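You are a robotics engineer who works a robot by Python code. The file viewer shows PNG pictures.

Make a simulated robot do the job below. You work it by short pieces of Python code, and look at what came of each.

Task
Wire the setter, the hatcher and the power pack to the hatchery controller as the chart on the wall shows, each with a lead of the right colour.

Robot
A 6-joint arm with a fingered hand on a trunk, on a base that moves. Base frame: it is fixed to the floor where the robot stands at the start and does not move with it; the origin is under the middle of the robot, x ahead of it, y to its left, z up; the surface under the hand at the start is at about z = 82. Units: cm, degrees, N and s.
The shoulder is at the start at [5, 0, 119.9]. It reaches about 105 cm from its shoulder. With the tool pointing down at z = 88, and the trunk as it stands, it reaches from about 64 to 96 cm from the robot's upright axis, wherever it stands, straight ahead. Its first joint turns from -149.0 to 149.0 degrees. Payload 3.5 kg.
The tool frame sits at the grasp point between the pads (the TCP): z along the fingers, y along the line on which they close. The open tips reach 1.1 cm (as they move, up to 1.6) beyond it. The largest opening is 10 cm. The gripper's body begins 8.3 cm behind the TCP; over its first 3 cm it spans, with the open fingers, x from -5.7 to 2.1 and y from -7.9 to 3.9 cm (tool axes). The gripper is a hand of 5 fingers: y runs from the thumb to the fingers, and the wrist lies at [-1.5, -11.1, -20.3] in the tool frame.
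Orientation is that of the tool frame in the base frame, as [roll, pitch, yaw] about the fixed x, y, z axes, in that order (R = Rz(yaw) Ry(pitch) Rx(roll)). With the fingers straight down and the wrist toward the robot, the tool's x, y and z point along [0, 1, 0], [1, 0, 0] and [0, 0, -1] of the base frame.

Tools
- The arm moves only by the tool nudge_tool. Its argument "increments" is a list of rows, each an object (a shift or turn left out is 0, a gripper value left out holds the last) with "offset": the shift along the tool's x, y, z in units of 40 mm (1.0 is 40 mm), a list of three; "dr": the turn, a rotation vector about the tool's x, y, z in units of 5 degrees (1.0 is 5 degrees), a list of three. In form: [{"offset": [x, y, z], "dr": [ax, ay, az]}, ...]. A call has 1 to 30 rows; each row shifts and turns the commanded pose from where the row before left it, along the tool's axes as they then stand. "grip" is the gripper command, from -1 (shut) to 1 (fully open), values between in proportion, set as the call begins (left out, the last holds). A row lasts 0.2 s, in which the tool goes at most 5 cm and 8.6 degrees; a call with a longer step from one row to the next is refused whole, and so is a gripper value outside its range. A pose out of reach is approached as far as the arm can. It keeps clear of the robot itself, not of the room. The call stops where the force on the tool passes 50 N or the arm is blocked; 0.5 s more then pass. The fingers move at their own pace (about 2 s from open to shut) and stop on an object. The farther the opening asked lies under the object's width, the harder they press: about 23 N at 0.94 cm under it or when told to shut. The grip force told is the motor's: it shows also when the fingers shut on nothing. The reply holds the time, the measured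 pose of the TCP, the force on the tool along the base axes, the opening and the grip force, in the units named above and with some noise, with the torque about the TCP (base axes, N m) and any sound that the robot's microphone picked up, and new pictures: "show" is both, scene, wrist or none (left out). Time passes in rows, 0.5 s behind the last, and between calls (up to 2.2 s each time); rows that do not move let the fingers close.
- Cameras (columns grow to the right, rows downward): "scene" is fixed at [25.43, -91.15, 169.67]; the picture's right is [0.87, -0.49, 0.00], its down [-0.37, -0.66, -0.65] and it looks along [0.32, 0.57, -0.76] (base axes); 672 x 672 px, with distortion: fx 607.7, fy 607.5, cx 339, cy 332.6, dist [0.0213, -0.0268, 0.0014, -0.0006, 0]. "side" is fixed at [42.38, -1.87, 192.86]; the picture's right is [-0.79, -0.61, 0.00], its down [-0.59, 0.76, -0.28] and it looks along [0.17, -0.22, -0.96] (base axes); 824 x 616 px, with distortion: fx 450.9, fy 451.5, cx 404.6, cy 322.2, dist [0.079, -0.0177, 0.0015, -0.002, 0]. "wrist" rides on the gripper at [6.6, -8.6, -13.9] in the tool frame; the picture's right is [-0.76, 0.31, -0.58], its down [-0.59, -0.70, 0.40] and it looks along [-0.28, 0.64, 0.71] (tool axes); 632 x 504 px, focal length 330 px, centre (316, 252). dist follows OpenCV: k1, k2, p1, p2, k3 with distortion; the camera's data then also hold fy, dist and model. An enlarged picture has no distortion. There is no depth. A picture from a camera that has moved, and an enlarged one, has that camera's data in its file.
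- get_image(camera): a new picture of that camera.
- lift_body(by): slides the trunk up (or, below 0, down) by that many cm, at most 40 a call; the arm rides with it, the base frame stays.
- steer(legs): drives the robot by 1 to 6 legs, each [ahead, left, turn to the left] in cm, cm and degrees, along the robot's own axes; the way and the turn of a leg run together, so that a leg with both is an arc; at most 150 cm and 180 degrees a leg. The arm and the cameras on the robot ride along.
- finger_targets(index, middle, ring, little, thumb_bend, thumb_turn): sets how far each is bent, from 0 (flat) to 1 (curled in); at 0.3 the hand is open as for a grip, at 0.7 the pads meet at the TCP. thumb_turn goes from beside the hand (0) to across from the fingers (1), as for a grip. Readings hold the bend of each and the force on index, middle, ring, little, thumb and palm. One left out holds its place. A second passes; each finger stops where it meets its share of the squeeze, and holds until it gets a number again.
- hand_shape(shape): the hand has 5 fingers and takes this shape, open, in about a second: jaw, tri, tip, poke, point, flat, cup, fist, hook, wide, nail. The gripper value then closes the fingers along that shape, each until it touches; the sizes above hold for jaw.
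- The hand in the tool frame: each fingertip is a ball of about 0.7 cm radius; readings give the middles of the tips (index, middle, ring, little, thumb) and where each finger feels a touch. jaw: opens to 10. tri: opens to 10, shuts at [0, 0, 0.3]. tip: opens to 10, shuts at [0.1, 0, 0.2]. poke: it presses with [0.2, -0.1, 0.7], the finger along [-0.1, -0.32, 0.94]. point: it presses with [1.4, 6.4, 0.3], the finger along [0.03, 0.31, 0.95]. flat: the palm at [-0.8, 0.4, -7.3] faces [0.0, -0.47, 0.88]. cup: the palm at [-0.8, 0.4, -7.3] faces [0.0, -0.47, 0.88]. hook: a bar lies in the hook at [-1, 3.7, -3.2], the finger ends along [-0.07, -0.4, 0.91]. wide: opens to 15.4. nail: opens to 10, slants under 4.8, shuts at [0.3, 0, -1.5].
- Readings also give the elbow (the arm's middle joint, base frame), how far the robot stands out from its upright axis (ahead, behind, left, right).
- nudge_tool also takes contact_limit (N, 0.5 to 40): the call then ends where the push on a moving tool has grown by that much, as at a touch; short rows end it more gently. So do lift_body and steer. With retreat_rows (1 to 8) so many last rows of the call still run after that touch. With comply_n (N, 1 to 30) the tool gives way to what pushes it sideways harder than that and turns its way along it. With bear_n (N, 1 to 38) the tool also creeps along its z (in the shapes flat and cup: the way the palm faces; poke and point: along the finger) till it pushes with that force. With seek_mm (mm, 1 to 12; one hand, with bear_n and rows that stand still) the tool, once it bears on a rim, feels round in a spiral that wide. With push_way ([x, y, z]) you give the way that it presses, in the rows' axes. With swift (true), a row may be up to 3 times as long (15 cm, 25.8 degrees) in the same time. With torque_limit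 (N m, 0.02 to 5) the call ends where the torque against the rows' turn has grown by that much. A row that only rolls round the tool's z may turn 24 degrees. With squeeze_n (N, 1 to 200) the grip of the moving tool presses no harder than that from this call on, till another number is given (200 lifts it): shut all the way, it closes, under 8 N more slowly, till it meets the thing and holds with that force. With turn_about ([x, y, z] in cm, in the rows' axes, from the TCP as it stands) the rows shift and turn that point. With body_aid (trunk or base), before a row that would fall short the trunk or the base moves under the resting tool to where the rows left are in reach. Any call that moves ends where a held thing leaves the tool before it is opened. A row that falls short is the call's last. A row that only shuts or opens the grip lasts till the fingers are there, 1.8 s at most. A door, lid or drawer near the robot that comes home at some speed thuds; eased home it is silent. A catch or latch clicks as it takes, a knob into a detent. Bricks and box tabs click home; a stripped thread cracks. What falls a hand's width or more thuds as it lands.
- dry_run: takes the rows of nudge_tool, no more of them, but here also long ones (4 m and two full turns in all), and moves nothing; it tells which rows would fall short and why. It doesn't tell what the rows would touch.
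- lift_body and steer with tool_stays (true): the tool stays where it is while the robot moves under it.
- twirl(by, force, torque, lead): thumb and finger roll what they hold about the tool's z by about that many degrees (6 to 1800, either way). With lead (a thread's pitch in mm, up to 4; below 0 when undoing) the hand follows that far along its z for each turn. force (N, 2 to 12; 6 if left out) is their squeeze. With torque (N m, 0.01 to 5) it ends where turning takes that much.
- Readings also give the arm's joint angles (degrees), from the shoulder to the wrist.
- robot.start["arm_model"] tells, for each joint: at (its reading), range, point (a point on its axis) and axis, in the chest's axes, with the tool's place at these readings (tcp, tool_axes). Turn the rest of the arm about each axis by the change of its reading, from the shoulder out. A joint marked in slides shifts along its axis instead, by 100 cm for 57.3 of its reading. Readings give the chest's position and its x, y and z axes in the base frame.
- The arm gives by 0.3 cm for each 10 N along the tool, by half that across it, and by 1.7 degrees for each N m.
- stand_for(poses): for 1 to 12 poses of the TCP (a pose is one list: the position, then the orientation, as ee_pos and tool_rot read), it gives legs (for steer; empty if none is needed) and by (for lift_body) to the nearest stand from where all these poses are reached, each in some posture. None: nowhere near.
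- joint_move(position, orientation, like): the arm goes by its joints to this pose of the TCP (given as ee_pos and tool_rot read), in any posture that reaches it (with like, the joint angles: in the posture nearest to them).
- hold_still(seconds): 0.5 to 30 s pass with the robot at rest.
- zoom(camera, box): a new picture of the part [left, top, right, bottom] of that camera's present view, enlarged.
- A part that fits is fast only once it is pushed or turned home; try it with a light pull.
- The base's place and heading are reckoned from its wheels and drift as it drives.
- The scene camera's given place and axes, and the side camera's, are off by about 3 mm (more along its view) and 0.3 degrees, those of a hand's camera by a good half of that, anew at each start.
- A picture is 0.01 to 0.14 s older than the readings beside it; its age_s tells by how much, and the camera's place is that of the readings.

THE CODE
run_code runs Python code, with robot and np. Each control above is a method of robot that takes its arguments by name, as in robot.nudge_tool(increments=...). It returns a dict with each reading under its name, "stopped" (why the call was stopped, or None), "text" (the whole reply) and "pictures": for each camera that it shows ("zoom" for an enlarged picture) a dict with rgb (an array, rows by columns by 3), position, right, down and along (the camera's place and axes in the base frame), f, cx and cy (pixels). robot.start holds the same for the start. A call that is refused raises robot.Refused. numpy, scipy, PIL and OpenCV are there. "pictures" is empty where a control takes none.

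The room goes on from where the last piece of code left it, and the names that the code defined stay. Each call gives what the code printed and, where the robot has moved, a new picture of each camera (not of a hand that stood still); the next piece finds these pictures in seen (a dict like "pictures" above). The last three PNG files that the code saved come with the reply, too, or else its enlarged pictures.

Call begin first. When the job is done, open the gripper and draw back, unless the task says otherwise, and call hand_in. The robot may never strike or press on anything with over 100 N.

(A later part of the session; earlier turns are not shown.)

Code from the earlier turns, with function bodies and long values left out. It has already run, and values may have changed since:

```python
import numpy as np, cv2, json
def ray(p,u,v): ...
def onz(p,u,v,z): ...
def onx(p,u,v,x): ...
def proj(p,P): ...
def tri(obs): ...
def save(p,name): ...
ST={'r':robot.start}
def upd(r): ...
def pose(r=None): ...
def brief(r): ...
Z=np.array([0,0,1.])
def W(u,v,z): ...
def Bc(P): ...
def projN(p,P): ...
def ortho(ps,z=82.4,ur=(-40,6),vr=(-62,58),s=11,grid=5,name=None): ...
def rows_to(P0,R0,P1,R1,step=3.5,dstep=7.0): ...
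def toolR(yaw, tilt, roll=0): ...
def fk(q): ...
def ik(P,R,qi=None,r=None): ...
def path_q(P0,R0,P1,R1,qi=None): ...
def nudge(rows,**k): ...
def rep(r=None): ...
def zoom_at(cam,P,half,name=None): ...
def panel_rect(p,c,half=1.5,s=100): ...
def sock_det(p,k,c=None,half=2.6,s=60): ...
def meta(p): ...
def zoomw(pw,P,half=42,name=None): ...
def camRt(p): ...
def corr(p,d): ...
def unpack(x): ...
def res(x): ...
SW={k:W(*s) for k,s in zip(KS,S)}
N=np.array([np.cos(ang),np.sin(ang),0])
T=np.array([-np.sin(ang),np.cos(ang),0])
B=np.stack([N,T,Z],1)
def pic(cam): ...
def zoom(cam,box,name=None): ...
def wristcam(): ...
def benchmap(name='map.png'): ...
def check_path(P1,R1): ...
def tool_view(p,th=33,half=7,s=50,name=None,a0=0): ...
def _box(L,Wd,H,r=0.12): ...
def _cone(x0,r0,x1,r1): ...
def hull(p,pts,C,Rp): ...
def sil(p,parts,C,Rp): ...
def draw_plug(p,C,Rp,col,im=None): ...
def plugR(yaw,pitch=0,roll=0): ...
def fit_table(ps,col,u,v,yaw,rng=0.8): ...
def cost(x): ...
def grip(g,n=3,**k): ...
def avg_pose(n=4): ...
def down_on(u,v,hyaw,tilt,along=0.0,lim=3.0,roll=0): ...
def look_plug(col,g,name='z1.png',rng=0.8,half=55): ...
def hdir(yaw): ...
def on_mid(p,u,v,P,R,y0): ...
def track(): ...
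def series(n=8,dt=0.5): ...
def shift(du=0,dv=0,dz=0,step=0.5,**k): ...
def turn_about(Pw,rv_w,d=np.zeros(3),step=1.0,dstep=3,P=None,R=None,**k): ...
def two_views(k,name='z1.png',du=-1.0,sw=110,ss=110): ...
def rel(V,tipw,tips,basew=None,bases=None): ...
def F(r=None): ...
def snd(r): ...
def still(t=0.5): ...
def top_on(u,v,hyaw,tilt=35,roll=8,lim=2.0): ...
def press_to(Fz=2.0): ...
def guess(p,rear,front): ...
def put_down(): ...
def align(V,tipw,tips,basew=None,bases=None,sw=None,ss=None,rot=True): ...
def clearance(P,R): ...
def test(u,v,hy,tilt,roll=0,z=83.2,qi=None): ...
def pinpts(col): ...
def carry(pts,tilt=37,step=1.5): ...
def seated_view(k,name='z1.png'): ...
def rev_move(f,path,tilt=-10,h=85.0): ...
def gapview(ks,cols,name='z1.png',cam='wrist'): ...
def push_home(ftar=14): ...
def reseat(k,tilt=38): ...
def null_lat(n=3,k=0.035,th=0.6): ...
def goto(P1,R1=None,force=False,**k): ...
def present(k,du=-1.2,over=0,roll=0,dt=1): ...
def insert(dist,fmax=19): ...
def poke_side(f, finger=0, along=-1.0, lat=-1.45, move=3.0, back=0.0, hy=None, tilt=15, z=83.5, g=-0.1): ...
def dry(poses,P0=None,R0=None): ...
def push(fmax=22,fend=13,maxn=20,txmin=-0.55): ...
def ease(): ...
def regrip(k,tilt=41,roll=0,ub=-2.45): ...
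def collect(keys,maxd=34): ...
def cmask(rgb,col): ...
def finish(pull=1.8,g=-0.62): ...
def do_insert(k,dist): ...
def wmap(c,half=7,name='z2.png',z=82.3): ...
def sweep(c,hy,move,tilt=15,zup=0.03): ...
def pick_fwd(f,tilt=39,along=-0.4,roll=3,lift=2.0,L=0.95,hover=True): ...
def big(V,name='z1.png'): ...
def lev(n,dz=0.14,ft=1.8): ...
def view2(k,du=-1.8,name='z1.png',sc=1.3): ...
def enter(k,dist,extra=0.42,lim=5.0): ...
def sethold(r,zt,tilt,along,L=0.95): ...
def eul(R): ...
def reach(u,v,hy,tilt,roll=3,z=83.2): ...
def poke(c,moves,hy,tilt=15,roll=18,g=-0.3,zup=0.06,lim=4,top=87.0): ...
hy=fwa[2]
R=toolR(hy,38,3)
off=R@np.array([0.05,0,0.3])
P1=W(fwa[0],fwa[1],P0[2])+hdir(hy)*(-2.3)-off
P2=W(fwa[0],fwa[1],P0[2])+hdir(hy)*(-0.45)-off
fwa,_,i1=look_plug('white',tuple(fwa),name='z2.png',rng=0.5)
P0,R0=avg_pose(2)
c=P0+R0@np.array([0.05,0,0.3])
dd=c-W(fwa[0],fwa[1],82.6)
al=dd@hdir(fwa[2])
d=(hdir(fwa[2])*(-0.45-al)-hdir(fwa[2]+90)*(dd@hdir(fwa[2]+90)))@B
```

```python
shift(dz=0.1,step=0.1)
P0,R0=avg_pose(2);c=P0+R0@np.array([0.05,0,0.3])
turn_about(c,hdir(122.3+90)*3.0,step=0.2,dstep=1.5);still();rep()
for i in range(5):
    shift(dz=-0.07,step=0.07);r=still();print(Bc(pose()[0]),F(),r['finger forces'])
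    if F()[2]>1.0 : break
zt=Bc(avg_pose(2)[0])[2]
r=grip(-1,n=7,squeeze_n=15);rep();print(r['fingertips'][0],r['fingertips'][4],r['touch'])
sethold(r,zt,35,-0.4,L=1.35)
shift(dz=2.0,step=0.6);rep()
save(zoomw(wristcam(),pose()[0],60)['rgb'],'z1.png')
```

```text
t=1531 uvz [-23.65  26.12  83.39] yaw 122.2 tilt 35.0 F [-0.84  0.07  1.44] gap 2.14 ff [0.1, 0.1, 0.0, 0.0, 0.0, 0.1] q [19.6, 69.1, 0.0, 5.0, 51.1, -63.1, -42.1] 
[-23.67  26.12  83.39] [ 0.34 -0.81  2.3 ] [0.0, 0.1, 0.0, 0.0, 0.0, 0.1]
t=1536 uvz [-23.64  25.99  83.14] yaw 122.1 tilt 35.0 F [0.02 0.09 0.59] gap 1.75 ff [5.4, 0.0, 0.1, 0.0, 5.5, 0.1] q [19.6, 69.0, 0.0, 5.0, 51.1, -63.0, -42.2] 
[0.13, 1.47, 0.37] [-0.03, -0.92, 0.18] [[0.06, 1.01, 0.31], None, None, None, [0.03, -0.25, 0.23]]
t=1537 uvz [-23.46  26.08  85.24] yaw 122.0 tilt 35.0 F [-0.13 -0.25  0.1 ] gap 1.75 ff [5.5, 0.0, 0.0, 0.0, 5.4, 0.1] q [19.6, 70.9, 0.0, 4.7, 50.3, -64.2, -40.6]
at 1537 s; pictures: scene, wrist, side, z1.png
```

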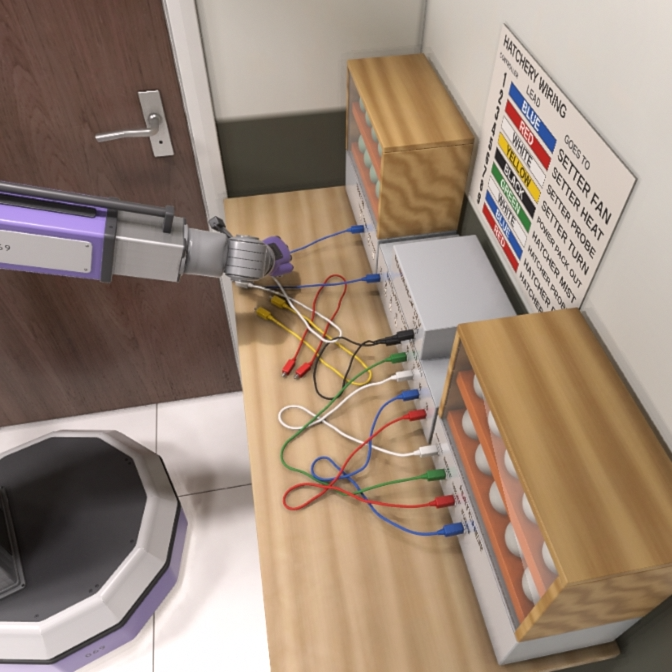

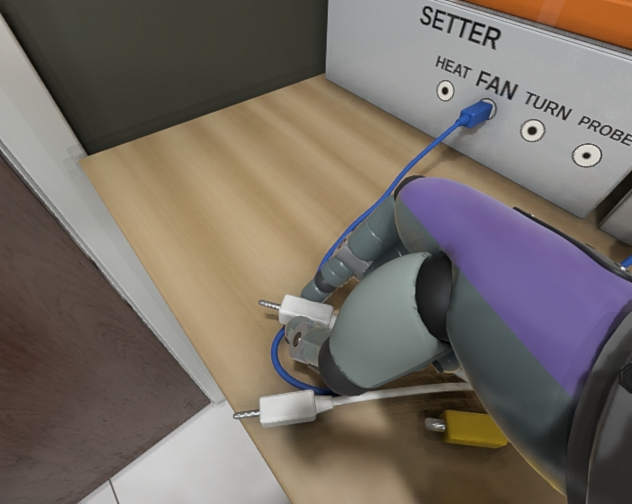

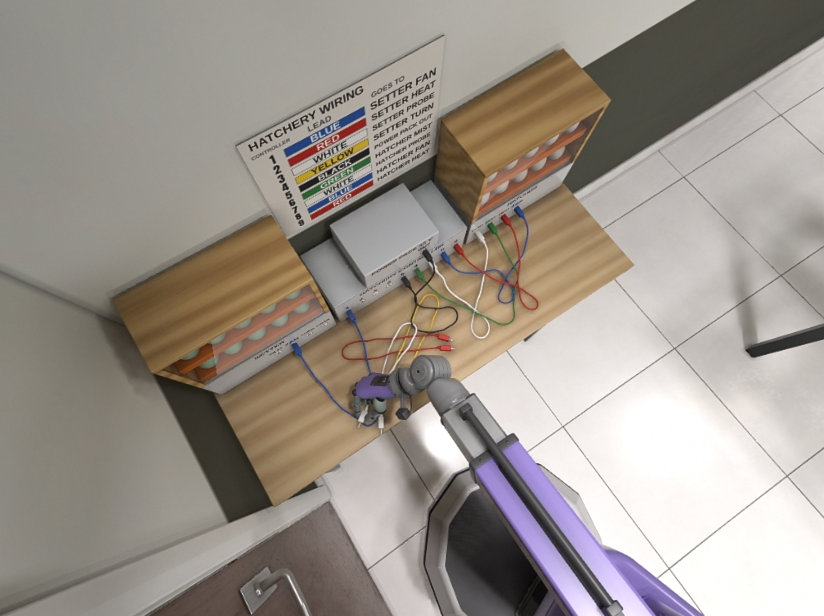

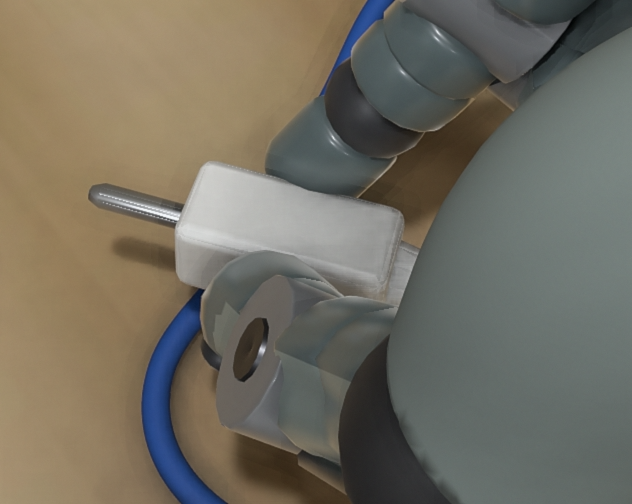

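```python
r=grip(-1,n=5,squeeze_n=200);rep();print(r['fingertips'][0],r['fingertips'][4],r['touch'])
way=[(-22,26.5,87.5,115),(-17,27,88,90),(-12,26,88.5,60),(-8.5,24,88.5,30),(-6.5,22.9,87.8,5)]
print(dry([(W(*w[:3]),toolR(w[3],36)) for w in way]))
carry(way[:3],tilt=36)
save(zoomw(wristcam(),pose()[0],60)['rgb'],'z1.png')
```

```text
t=1538 uvz [-23.57  26.07  85.23] yaw 122.0 tilt 35.0 F [-0.21  0.07 -0.1 ] gap 0.81 ff [10.1, 0.0, 0.0, 0.0, 10.1, 0.1] q [19.6, 70.9, 0.0, 4.6, 50.3, -64.3, -40.5] 
[0.19, 1.45, 0.28] [0.02, -0.89, 0.28] [[0.09, 0.99, 0.34], None, None, None, [-0.04, -0.31, 0.32]]
ok
t=1540 uvz [-21.99  26.69  87.42] yaw 115.0 tilt 35.8 F [ 0.7  -0.19  0.1 ] gap 0.8 ff [10.1, 0.0, 0.0, 0.0, 10.1, 0.0] q [19.4, 71.9, 0.0, 3.7, 53.4, -58.5, -37.4] 
t=1543 uvz [-16.96  26.94  88.04] yaw 90.2 tilt 36.2 F [-0.2   1.52 -0.8 ] gap 1.05 ff [9.4, 0.1, 0.0, 0.1, 9.3, 0.0] q [15.2, 72.1, 0.0, 2.9, 46.1, -37.4, -13.0] 
t=1545 uvz [-12.12  25.8   88.55] yaw 59.9 tilt 36.0 F [ 0.29 -0.22 -0.1 ] gap 1.66 ff [9.2, 0.0, 0.0, 0.0, 9.2, 0.0] q [8.1, 72.7, 0.0, 3.1, -5.0, -22.9, 56.7]
at 1545 s; pictures: scene, wrist, side, z1.png
```

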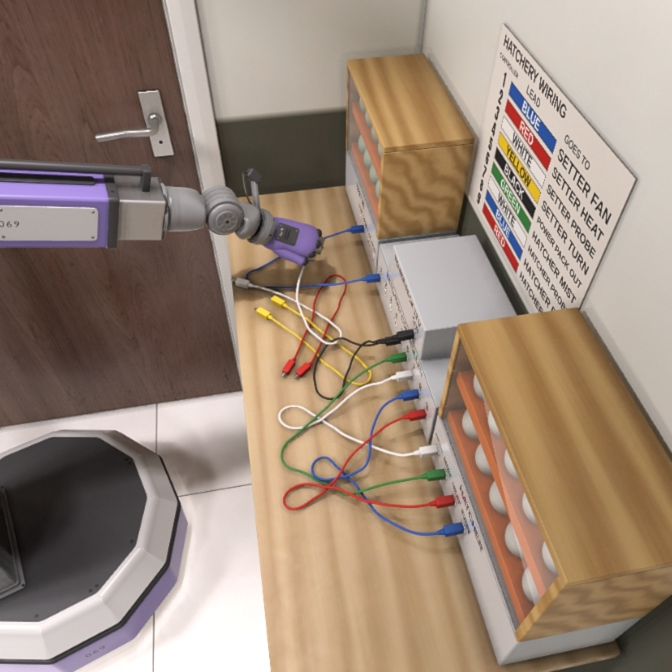

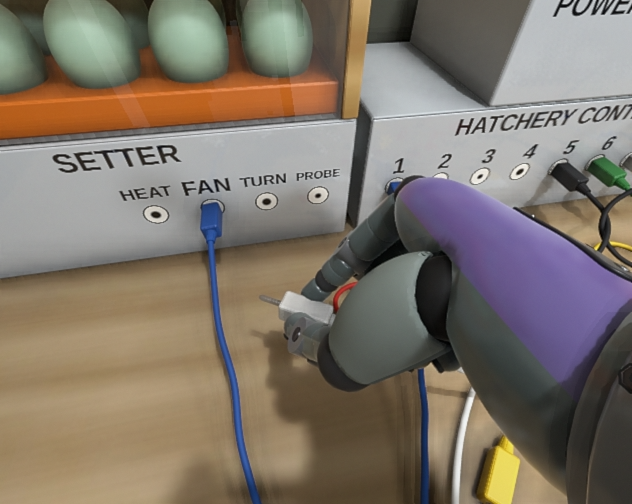

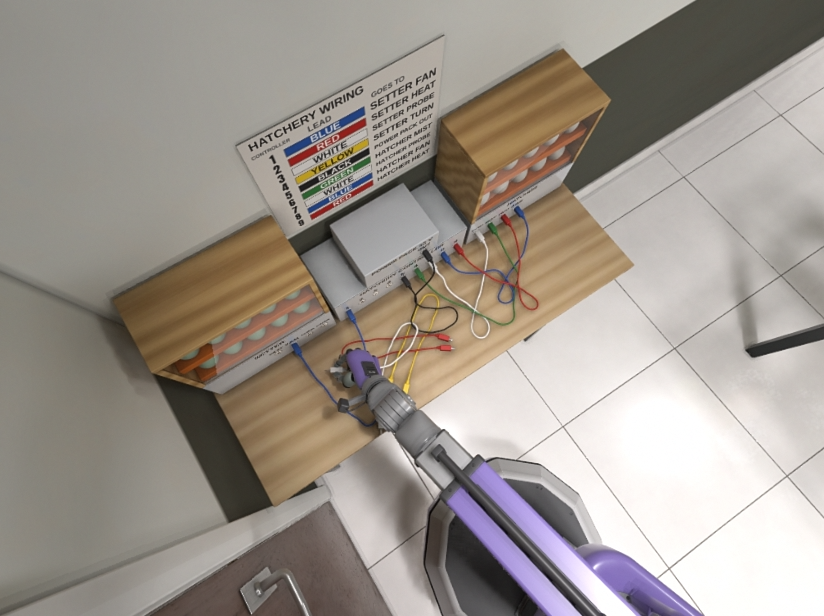

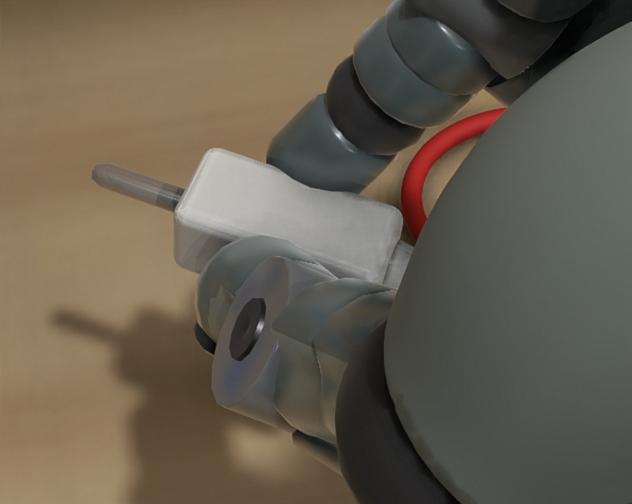

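```python
carry(way[3:],tilt=36)
V=present('s_probe')
```

```text
t=1548 uvz [-8.44 24.23 88.37] yaw 29.9 tilt 35.9 F [ 0.38  1.08 -0.4 ] gap 0.78 ff [11.4, 0.0, 0.0, 0.1, 11.4, 0.0] q [1.3, 74.1, 0.0, 5.7, -46.3, -42.0, 116.2] 
t=1549 uvz [-6.56 22.73 87.78] yaw 5.3 tilt 35.9 F [-0.22  0.35 -0.7 ] gap 0.97 ff [9.4, 0.0, 0.0, 0.0, 9.5, 0.0] q [-2.1, 75.2, 0.0, 9.2, -51.8, -63.4, 137.5] 
t=1554 uvz [-4.67 22.92 87.43] yaw 0.2 tilt 36.0 F [-0.02 -0.08 -0.13] gap 1.12 ff [9.3, 0.0, 0.1, 0.0, 9.3, 0.0] q [-2.4, 75.4, 0.0, 10.9, -52.1, -67.6, 141.0] 
socket px [133.22 219.16] [871.63 234.37] 0.84 0.77 tri [ 0.02  0.03 -0.02]
at 1554 s; pictures: scene, wrist, side, z1.png
```

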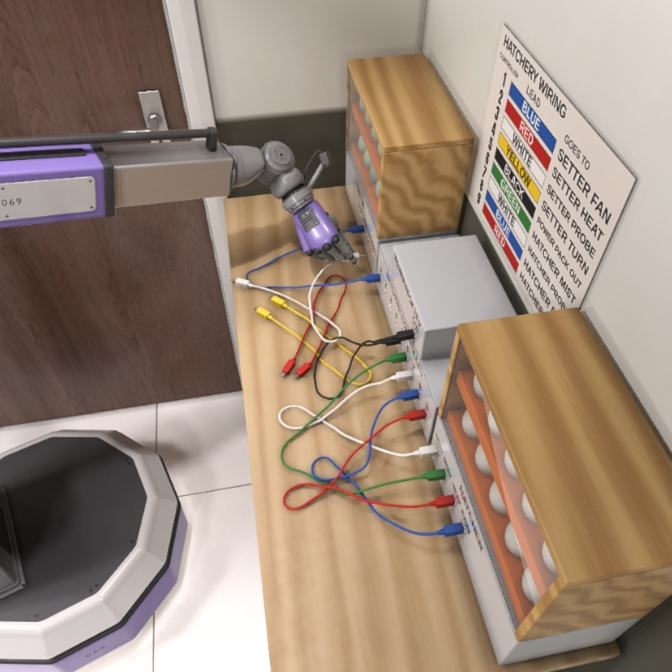

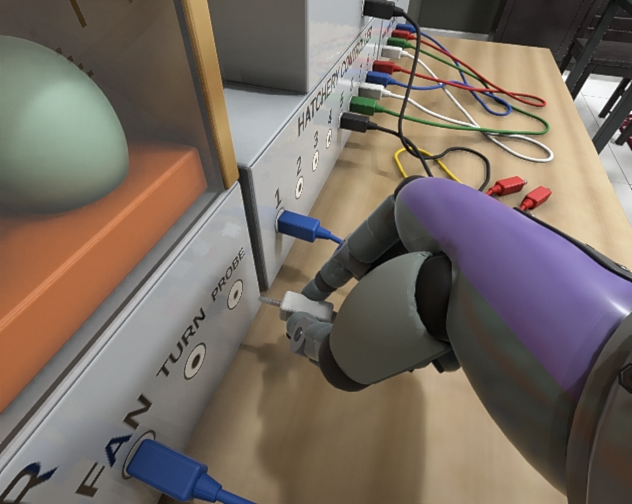

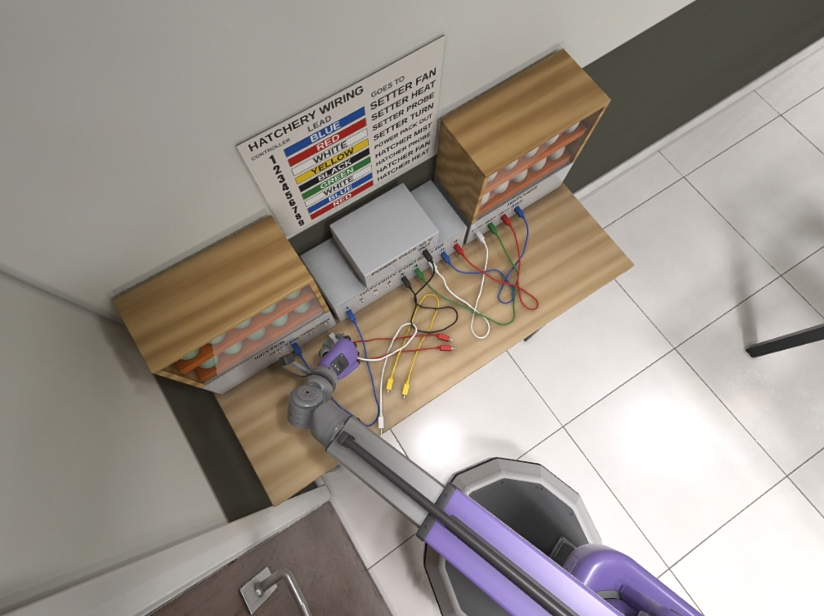

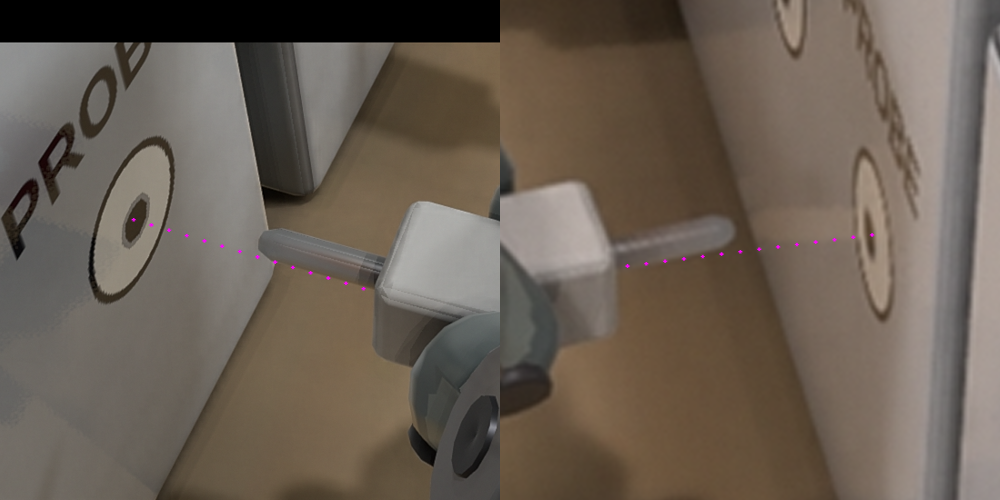

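```python
dist=align(V,(259,240),(735,229),(388,274),(607,255));shift(du=dist-0.55,step=0.25);still(1.5);rep()
V=two_views('s_probe',du=-1.0)
```

```text
tip-socket [-1.47 -0.01  0.32] e [0.01, 0.01] len 1.38 yaw 3.5 pitch 2.4 e [0.0, 0.0]
t=1557 uvz [-3.7  22.96 87.11] yaw -2.8 tilt 36.0 F [ 0.22 -0.1  -0.26] gap 1.47 ff [9.6, 0.0, 0.0, 0.1, 9.7, 0.1] q [-2.5, 75.5, 0.0, 11.9, -52.1, -70.0, 142.7] 
socket px [163.16 215.54] [843.8  238.17] 0.85 0.78 tri [-0.01 -0.09  0.09]
at 1557 s; pictures: scene, wrist, side, z1.png
```

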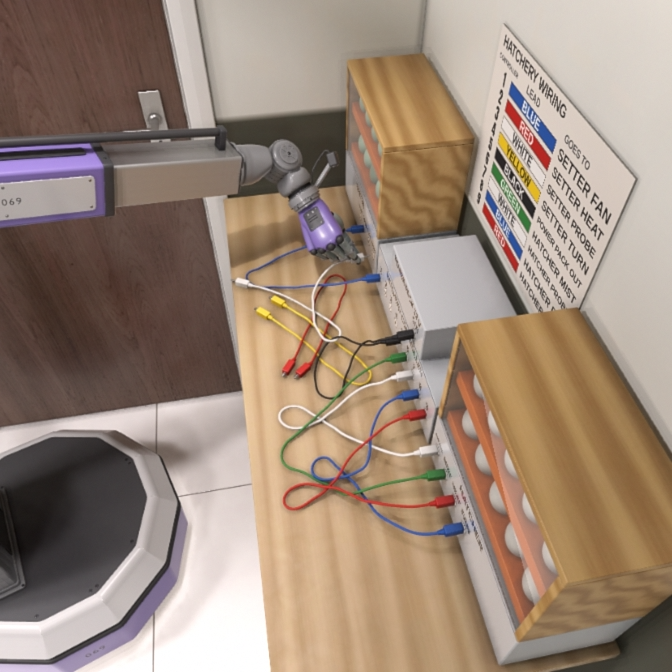

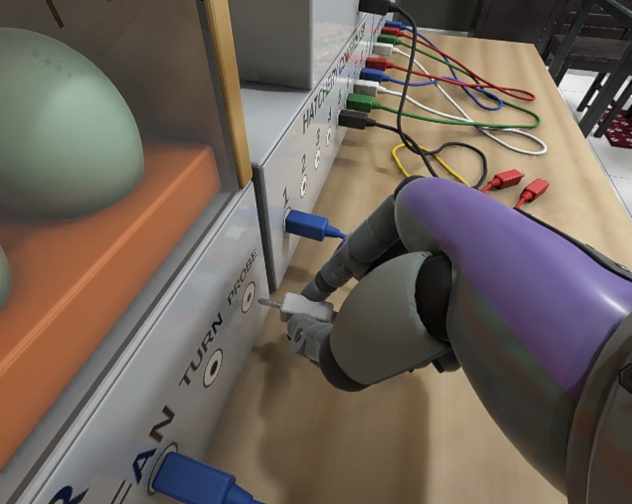

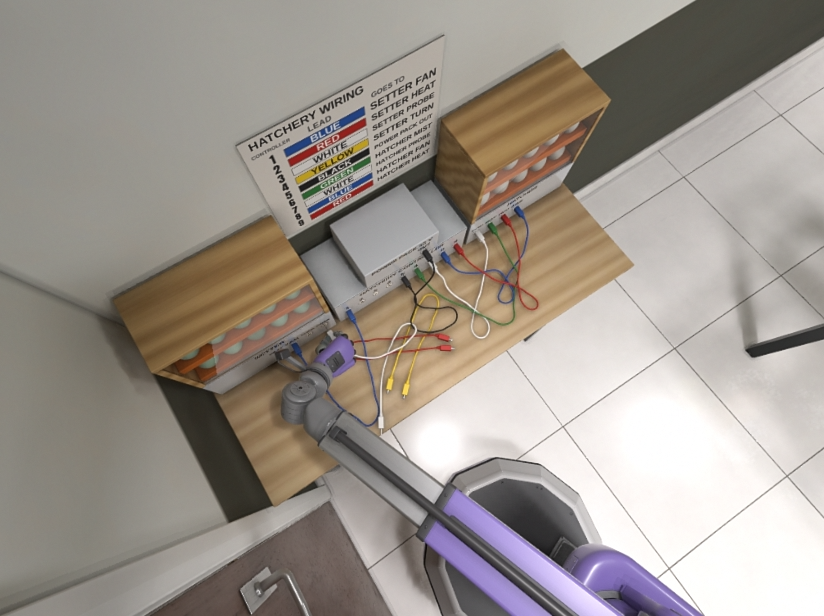

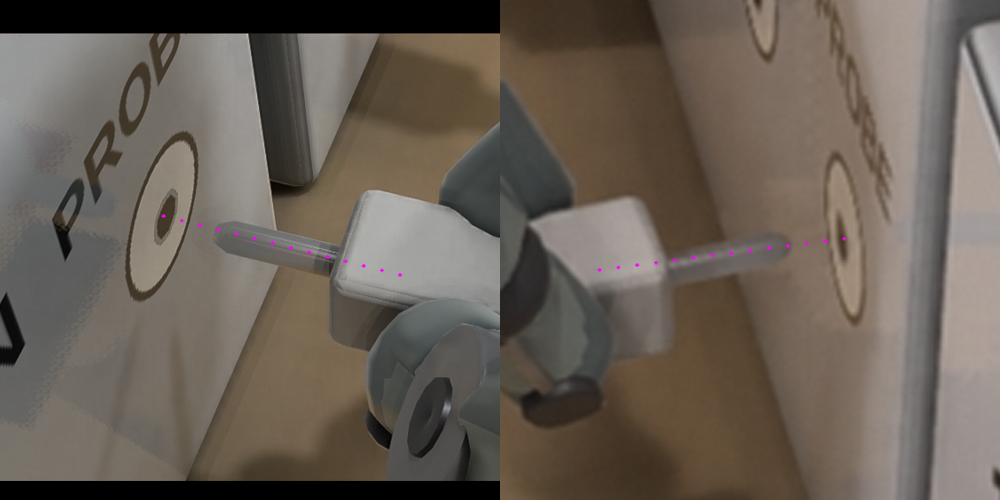

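```python
d,t,yp=rel(V,(213,235),(792,246),(342,262),(664,272))
if max(abs(d[1]),abs(d[2]))>0.05: shift(dv=-d[1],dz=-d[2],step=0.1);still()
e=enter('s_probe',-d[0],extra=0.6,lim=4.5);V=view2('s_probe',du=-1.3,sc=1.0)
```

```text
tip-socket [-0.55  0.04 -0.06] e [0.01, 0.01] len 1.39 yaw 3.8 pitch 2.1 e [0.01, 0.01]
entry: in by 0.63 [-5.15 -1.28  0.36] None [0.11, 1.32, 0.3] [-0.09, -0.55, 0.13]
socket px [131.7  207.47] [872.16 234.52] 0.71 0.57 tri [ 0.01 -0.09  0.09]
at 1564 s; pictures: scene, wrist, side, z1.png
```

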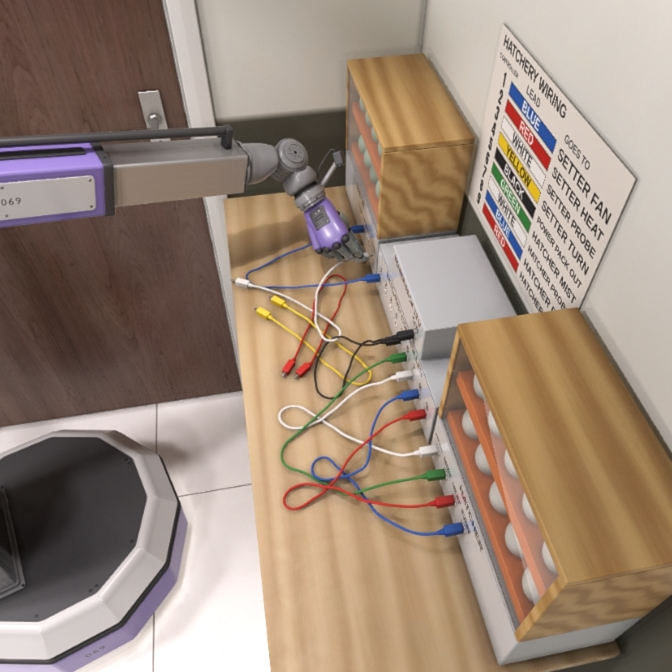

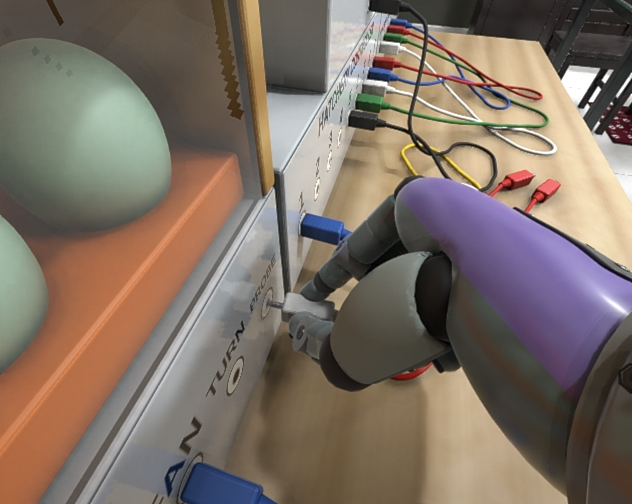

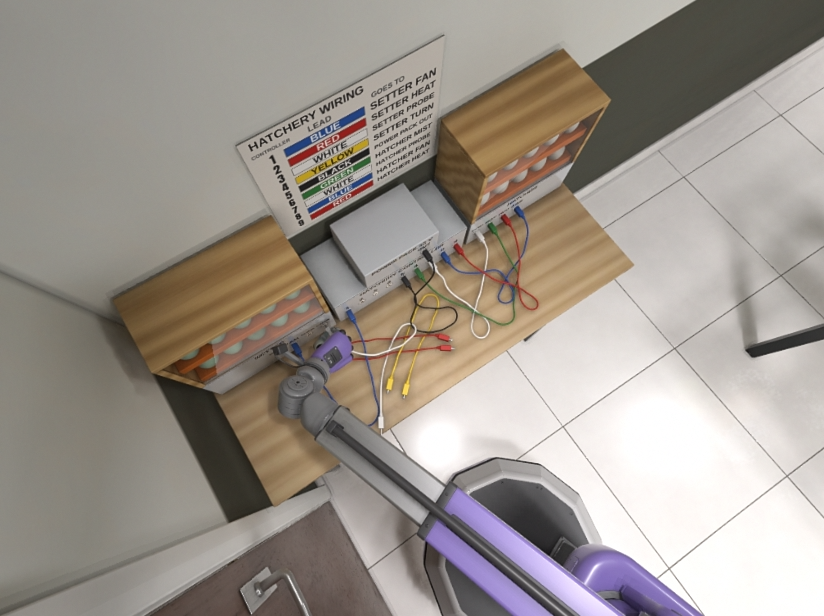

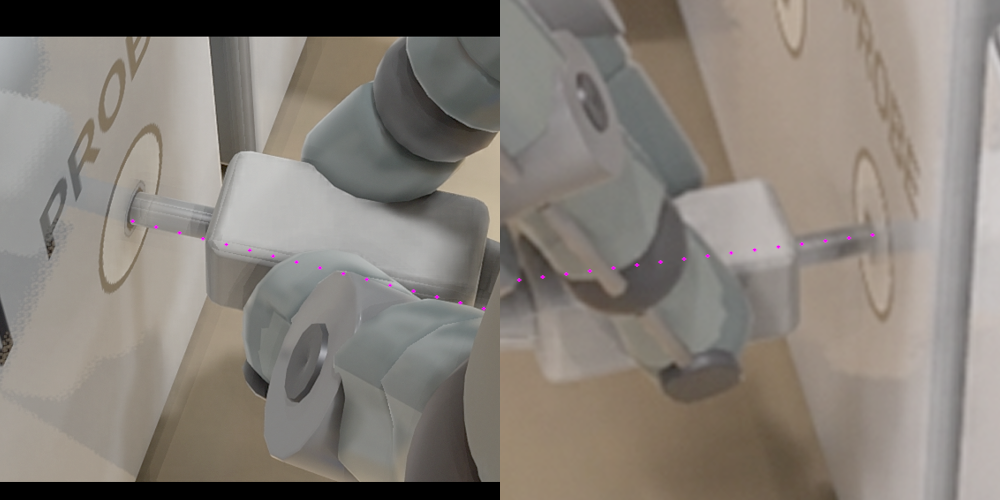

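```python
shift(dv=0.1,step=0.1);still();print(F(),ST['r']['finger forces'])
ok=push(fmax=13,txmin=-0.45,maxn=7);print(ok);rep();V=view2('s_probe',du=-1.3,sc=1.0)
```

```text
[-4.75 -1.5  -0.09] [22.3, 0.0, 0.0, 0.1, 21.0, 0.0]
-2.36/-1.9/0.11 | -2.25/-2.9/0.10 | -2.18/-5.8/0.00 | -2.01/-8.5/0.00 | -2.07/-11.8/-0.16 | -1.83/-14.1/-0.16 [-14.15   1.63   0.76]
False
t=1572 uvz [-1.83 23.11 87.33] yaw -3.1 tilt 35.7 F [-14.15   1.63   0.76] gap 0.95 ff [20.6, 0.1, 0.0, 0.1, 23.1, 0.1] q [-1.9, 76.1, 0.0, 12.9, -51.4, -70.2, 142.0] 
socket px [133.03 217.87] [871.93 234.98] 0.72 0.47 tri [-0.01 -0.03  0.02]
at 1572 s; pictures: scene, wrist, side, z1.png
```

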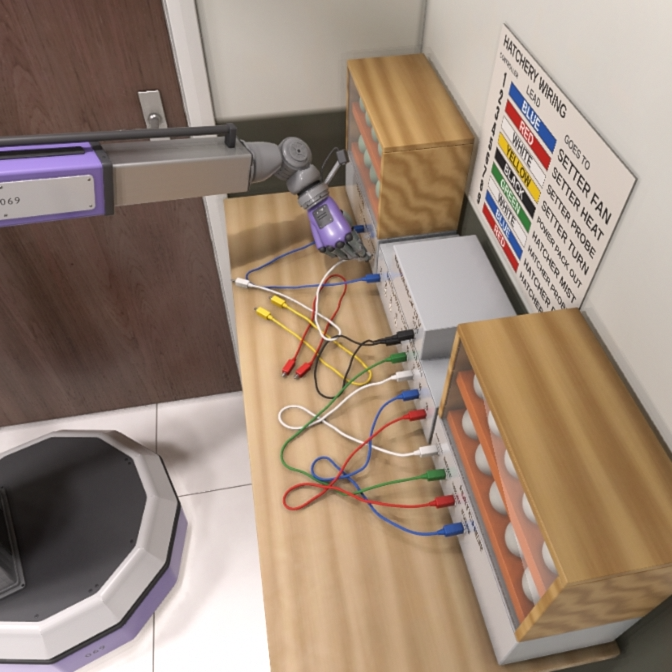

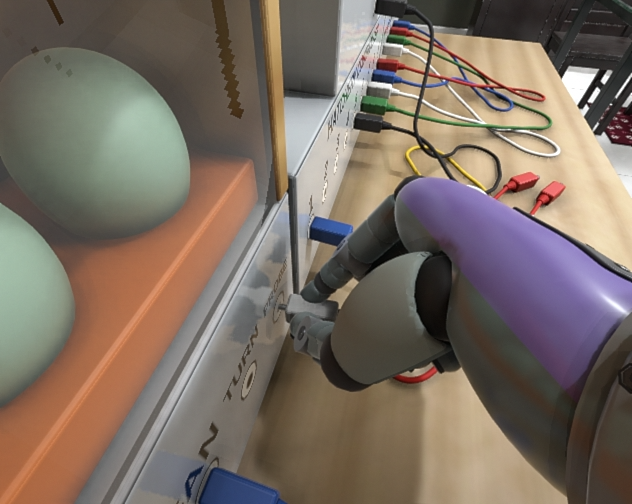

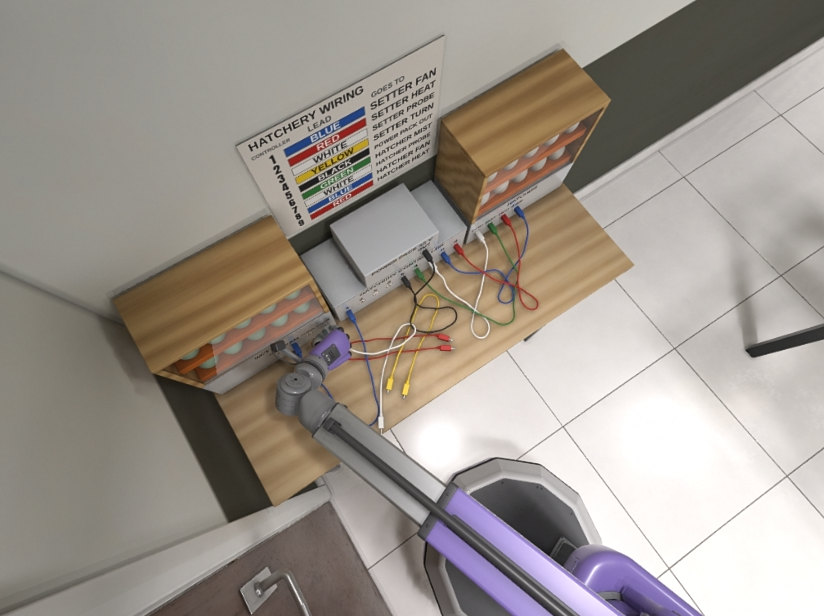

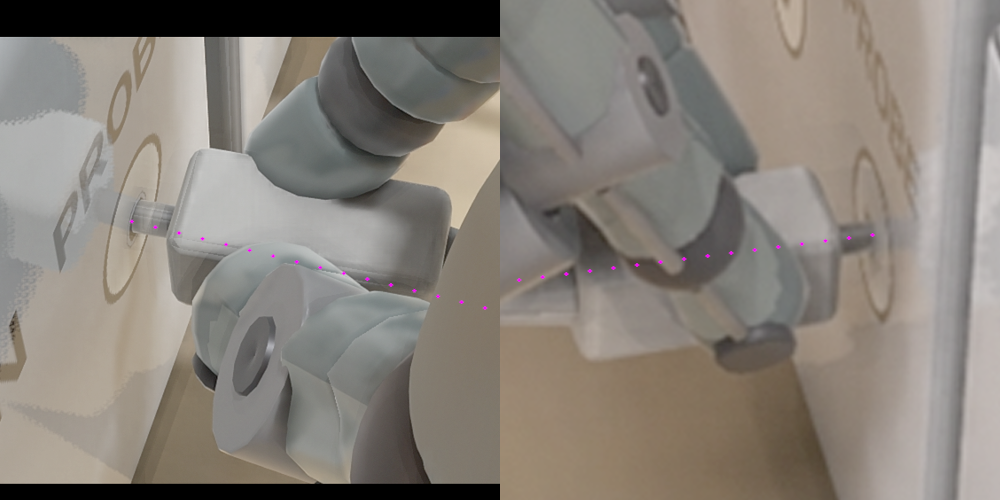

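```python
def regrip2(k,tilt=40,ub=-2.45,dv=0.0,dz=0.05):
    grip(-0.55,n=6);still()
    R=toolR(0,tilt,0);P=SW[k]+N*ub+T*dv+Z*dz-R@np.array([0.05,0,0.3])
    P0,R0=avg_pose(2);r=nudge(rows_to(P0,R0,P,R,step=0.3,dstep=3));print(r['stopped']);still()
    P0,R0=avg_pose(2);e=(P-P0)@B
    if np.abs(e).max()>0.1: shift(*e,step=0.1)
    r=grip(-1,n=8,squeeze_n=200);rep();print(r['fingertips'][0],r['fingertips'][4],r.get('touch'));still();print(null_lat())
ease();regrip2('s_probe')
ok=push(fmax=20);print(ok);rep();V=view2('s_probe',du=-1.3,sc=1.0)
```

```text
eased [-0.96  0.54 -0.23] [-0.96  0.54 -0.23]
None
t=1584 uvz [-2.71 22.79 86.81] yaw 0.1 tilt 39.8 F [-0.13 -0.35  0.02] gap 0.54 ff [22.8, 0.0, 0.1, 0.0, 22.4, 0.0] q [-2.0, 74.3, 0.0, 11.6, -55.2, -64.9, 145.0] 
[0.06, 1.2, 0.3] [0.04, -1.0, 0.13] [[0.12, 0.79, 0.31], None, None, None, [0.0, -0.46, 0.21]]
[ 0.21 -0.31 -0.23]
-2.75/-2.9/-0.14 | -2.65/-5.5/-0.09 | -2.75/-8.7/-0.09 | -2.52/-11.8/-0.18 | -2.24/-10.2/-0.18 | -2.27/-9.2/-0.35 ['heard: snap'] | -2.07/-11.5/-0.27 | -2.12/-14.7/-0.37 [-14.72  -1.07   0.05]
True
t=1594 uvz [-2.12 22.61 86.95] yaw -0.4 tilt 39.6 F [-14.72  -1.07   0.05] gap 0.47 ff [22.4, 0.0, 0.0, 0.0, 22.4, 0.1] q [-1.8, 74.6, 0.0, 12.1, -55.0, -65.4, 144.6] 
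socket px [160.62 191.71] [855.81 246.73] 0.25 0.18 tri [-0.22 -0.31  0.16]
at 1594 s; pictures: scene, wrist, side, z1.png
```

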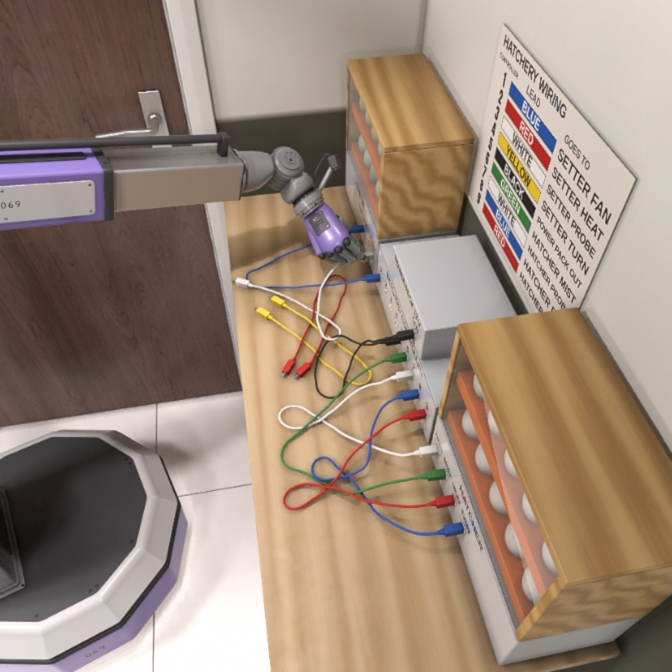

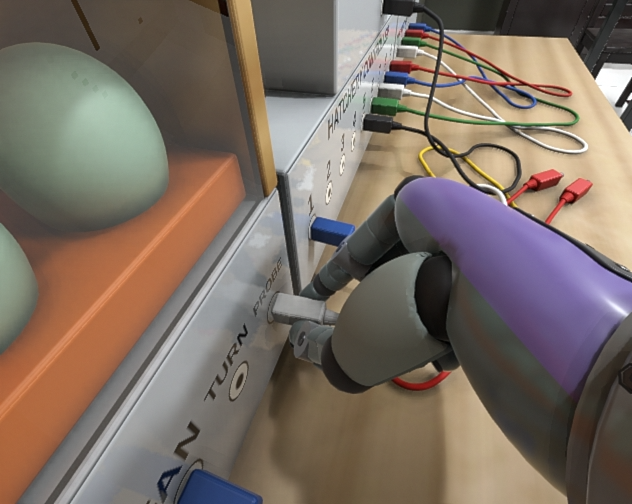

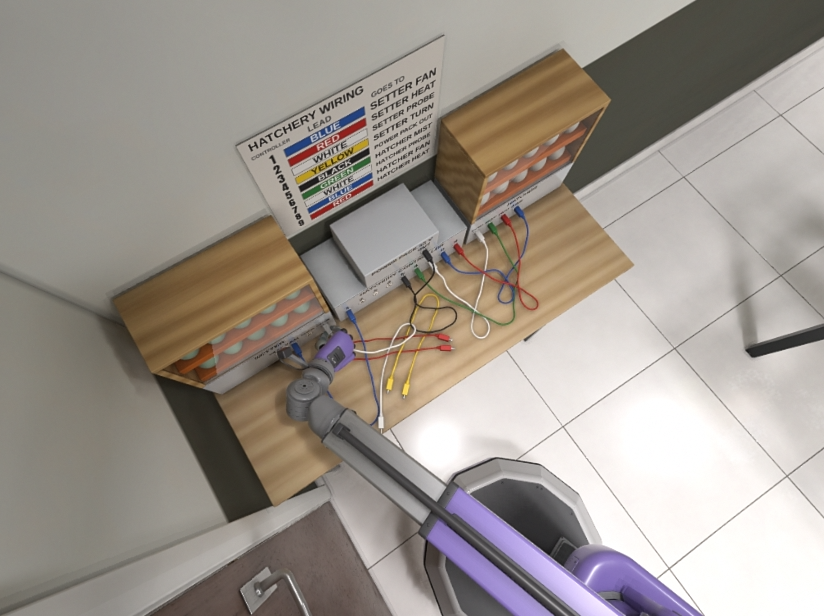

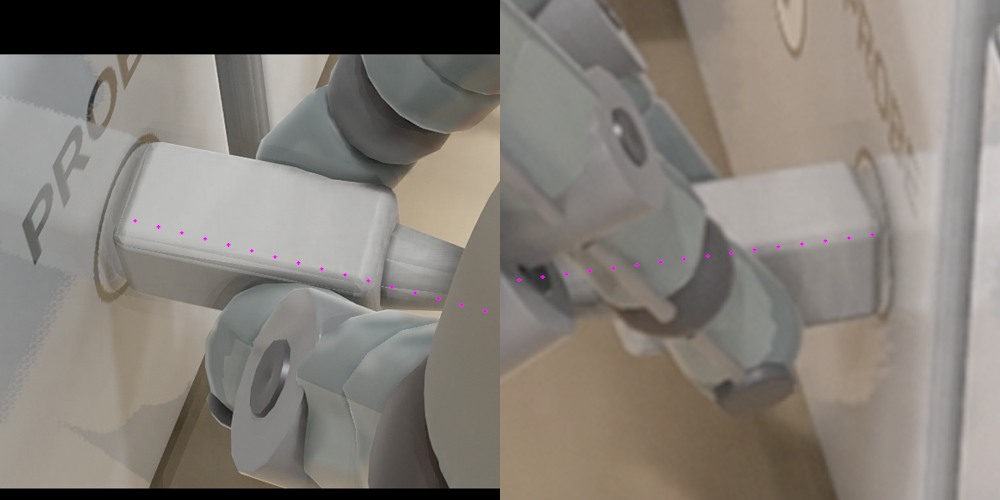

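```python
finish(pull=1.5)
way=[(W(-8,24,94),toolR(15,30)),(W(-12,22,95),toolR(70,20)),(W(-18,15,92),toolR(120,22))]
print(dry(way))
for P,R in way: goto(P,R)
still();rep()
p=pic('wrist');ps=[p,zoomw(wristcam(),W(-23,20,82.3),130)]
ortho(ps,z=82.4,ur=(-31,-11),vr=(8,30),s=36,grid=2,name='z2.png')
fwb,_,i1=look_plug('white',(-26.6,23.5,168),name='z1.png',rng=1.2)
```

```text
pull [(-2.21, -10.4), (-2.1, -3.3), (-2.15, -0.2), (-2.28, 2.1)]
rest F [ 0.02  1.27 -1.74]
[] [0.1, 0.0, 0.1, 0.1, 0.1, 0.0] 2.31
[0.0, 0.1, 0.0, 0.0, 0.1, 0.0] []
t=1611 uvz [-5.05 22.87 91.44] yaw 0.1 tilt 39.8 F [-0.12 -0.12  0.1 ] gap 1.91 ff [0.0, 0.0, 0.1, 0.1, 0.0, 0.0] q [-2.8, 77.7, 0.0, 9.8, -54.0, -67.6, 142.4] 
ok
t=1618 uvz [-18.18  14.93  91.9 ] yaw 119.8 tilt 21.9 F [-0.22  0.3   0.09] gap 2.02 ff [0.0, 0.0, 0.1, 0.0, 0.1, 0.0] q [28.0, 80.2, 0.0, 4.9, 42.3, -66.1, -44.7] 
plug white [-26.87  23.79 149.59] fill 1.00
at 1618 s; pictures: scene, wrist, side, z2.png, z1.png
```

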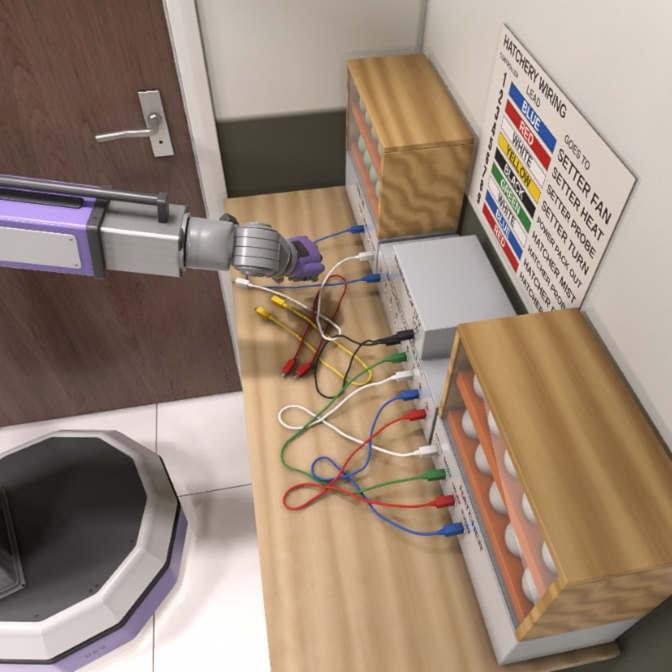

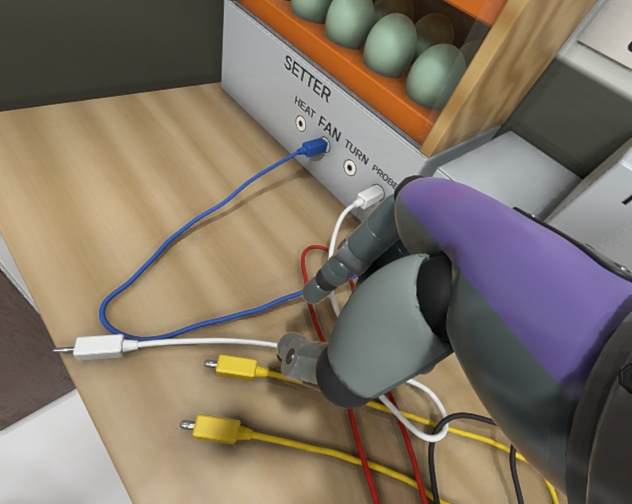

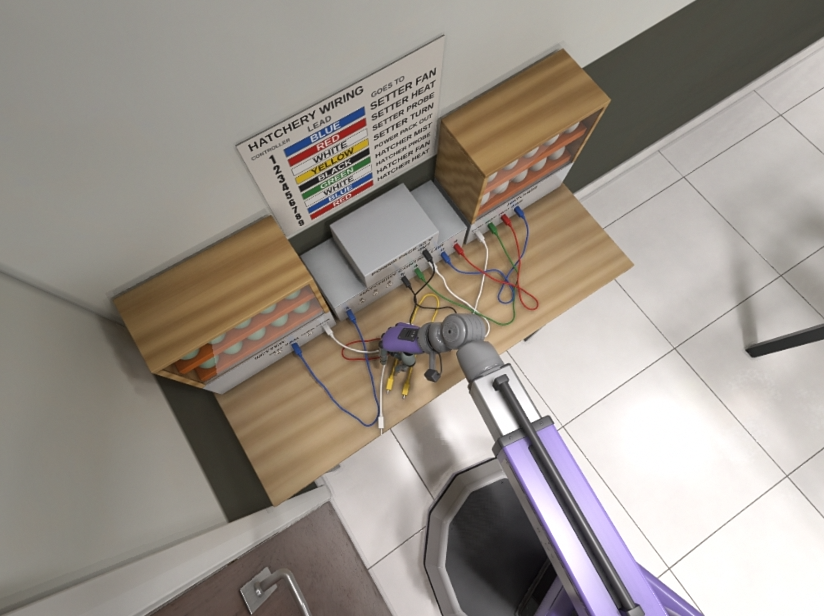

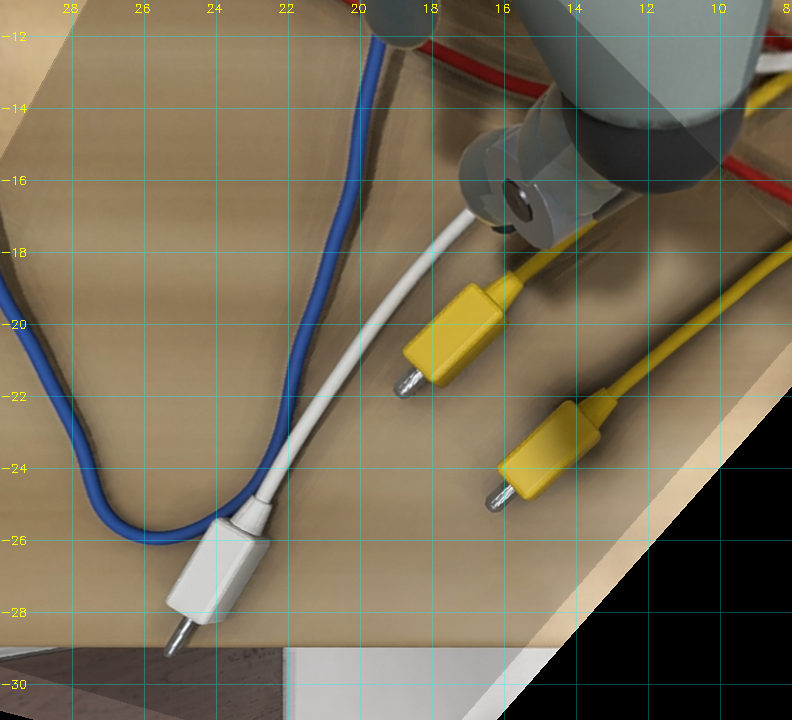

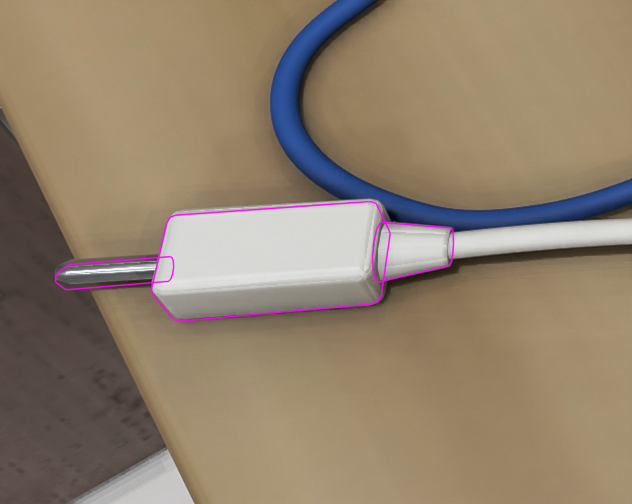

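```python
way=[(W(-14,-2,100),toolR(100,20)),(W(-14,-18,100),toolR(80,20))]
print(dry(way))
for P,R in way: goto(P,R)
still()
def cmap(name='map.png',ur=(-31,3),vr=(-12,42),s=26):
    ps=[pic('side')]+[zoom('side',b) for b in ([270,320,430,440],[345,275,495,387],[330,335,470,440])]
    return ortho(ps,z=82.4,ur=ur,vr=vr,s=s,grid=5,name=name)
m=cmap()
save(zoom_at('scene',W(-15,10,82.5),85)['rgb'],'z1.png')
```

```text
ok
at 1622 s; pictures: scene, wrist, side, map.png, z1.png
```

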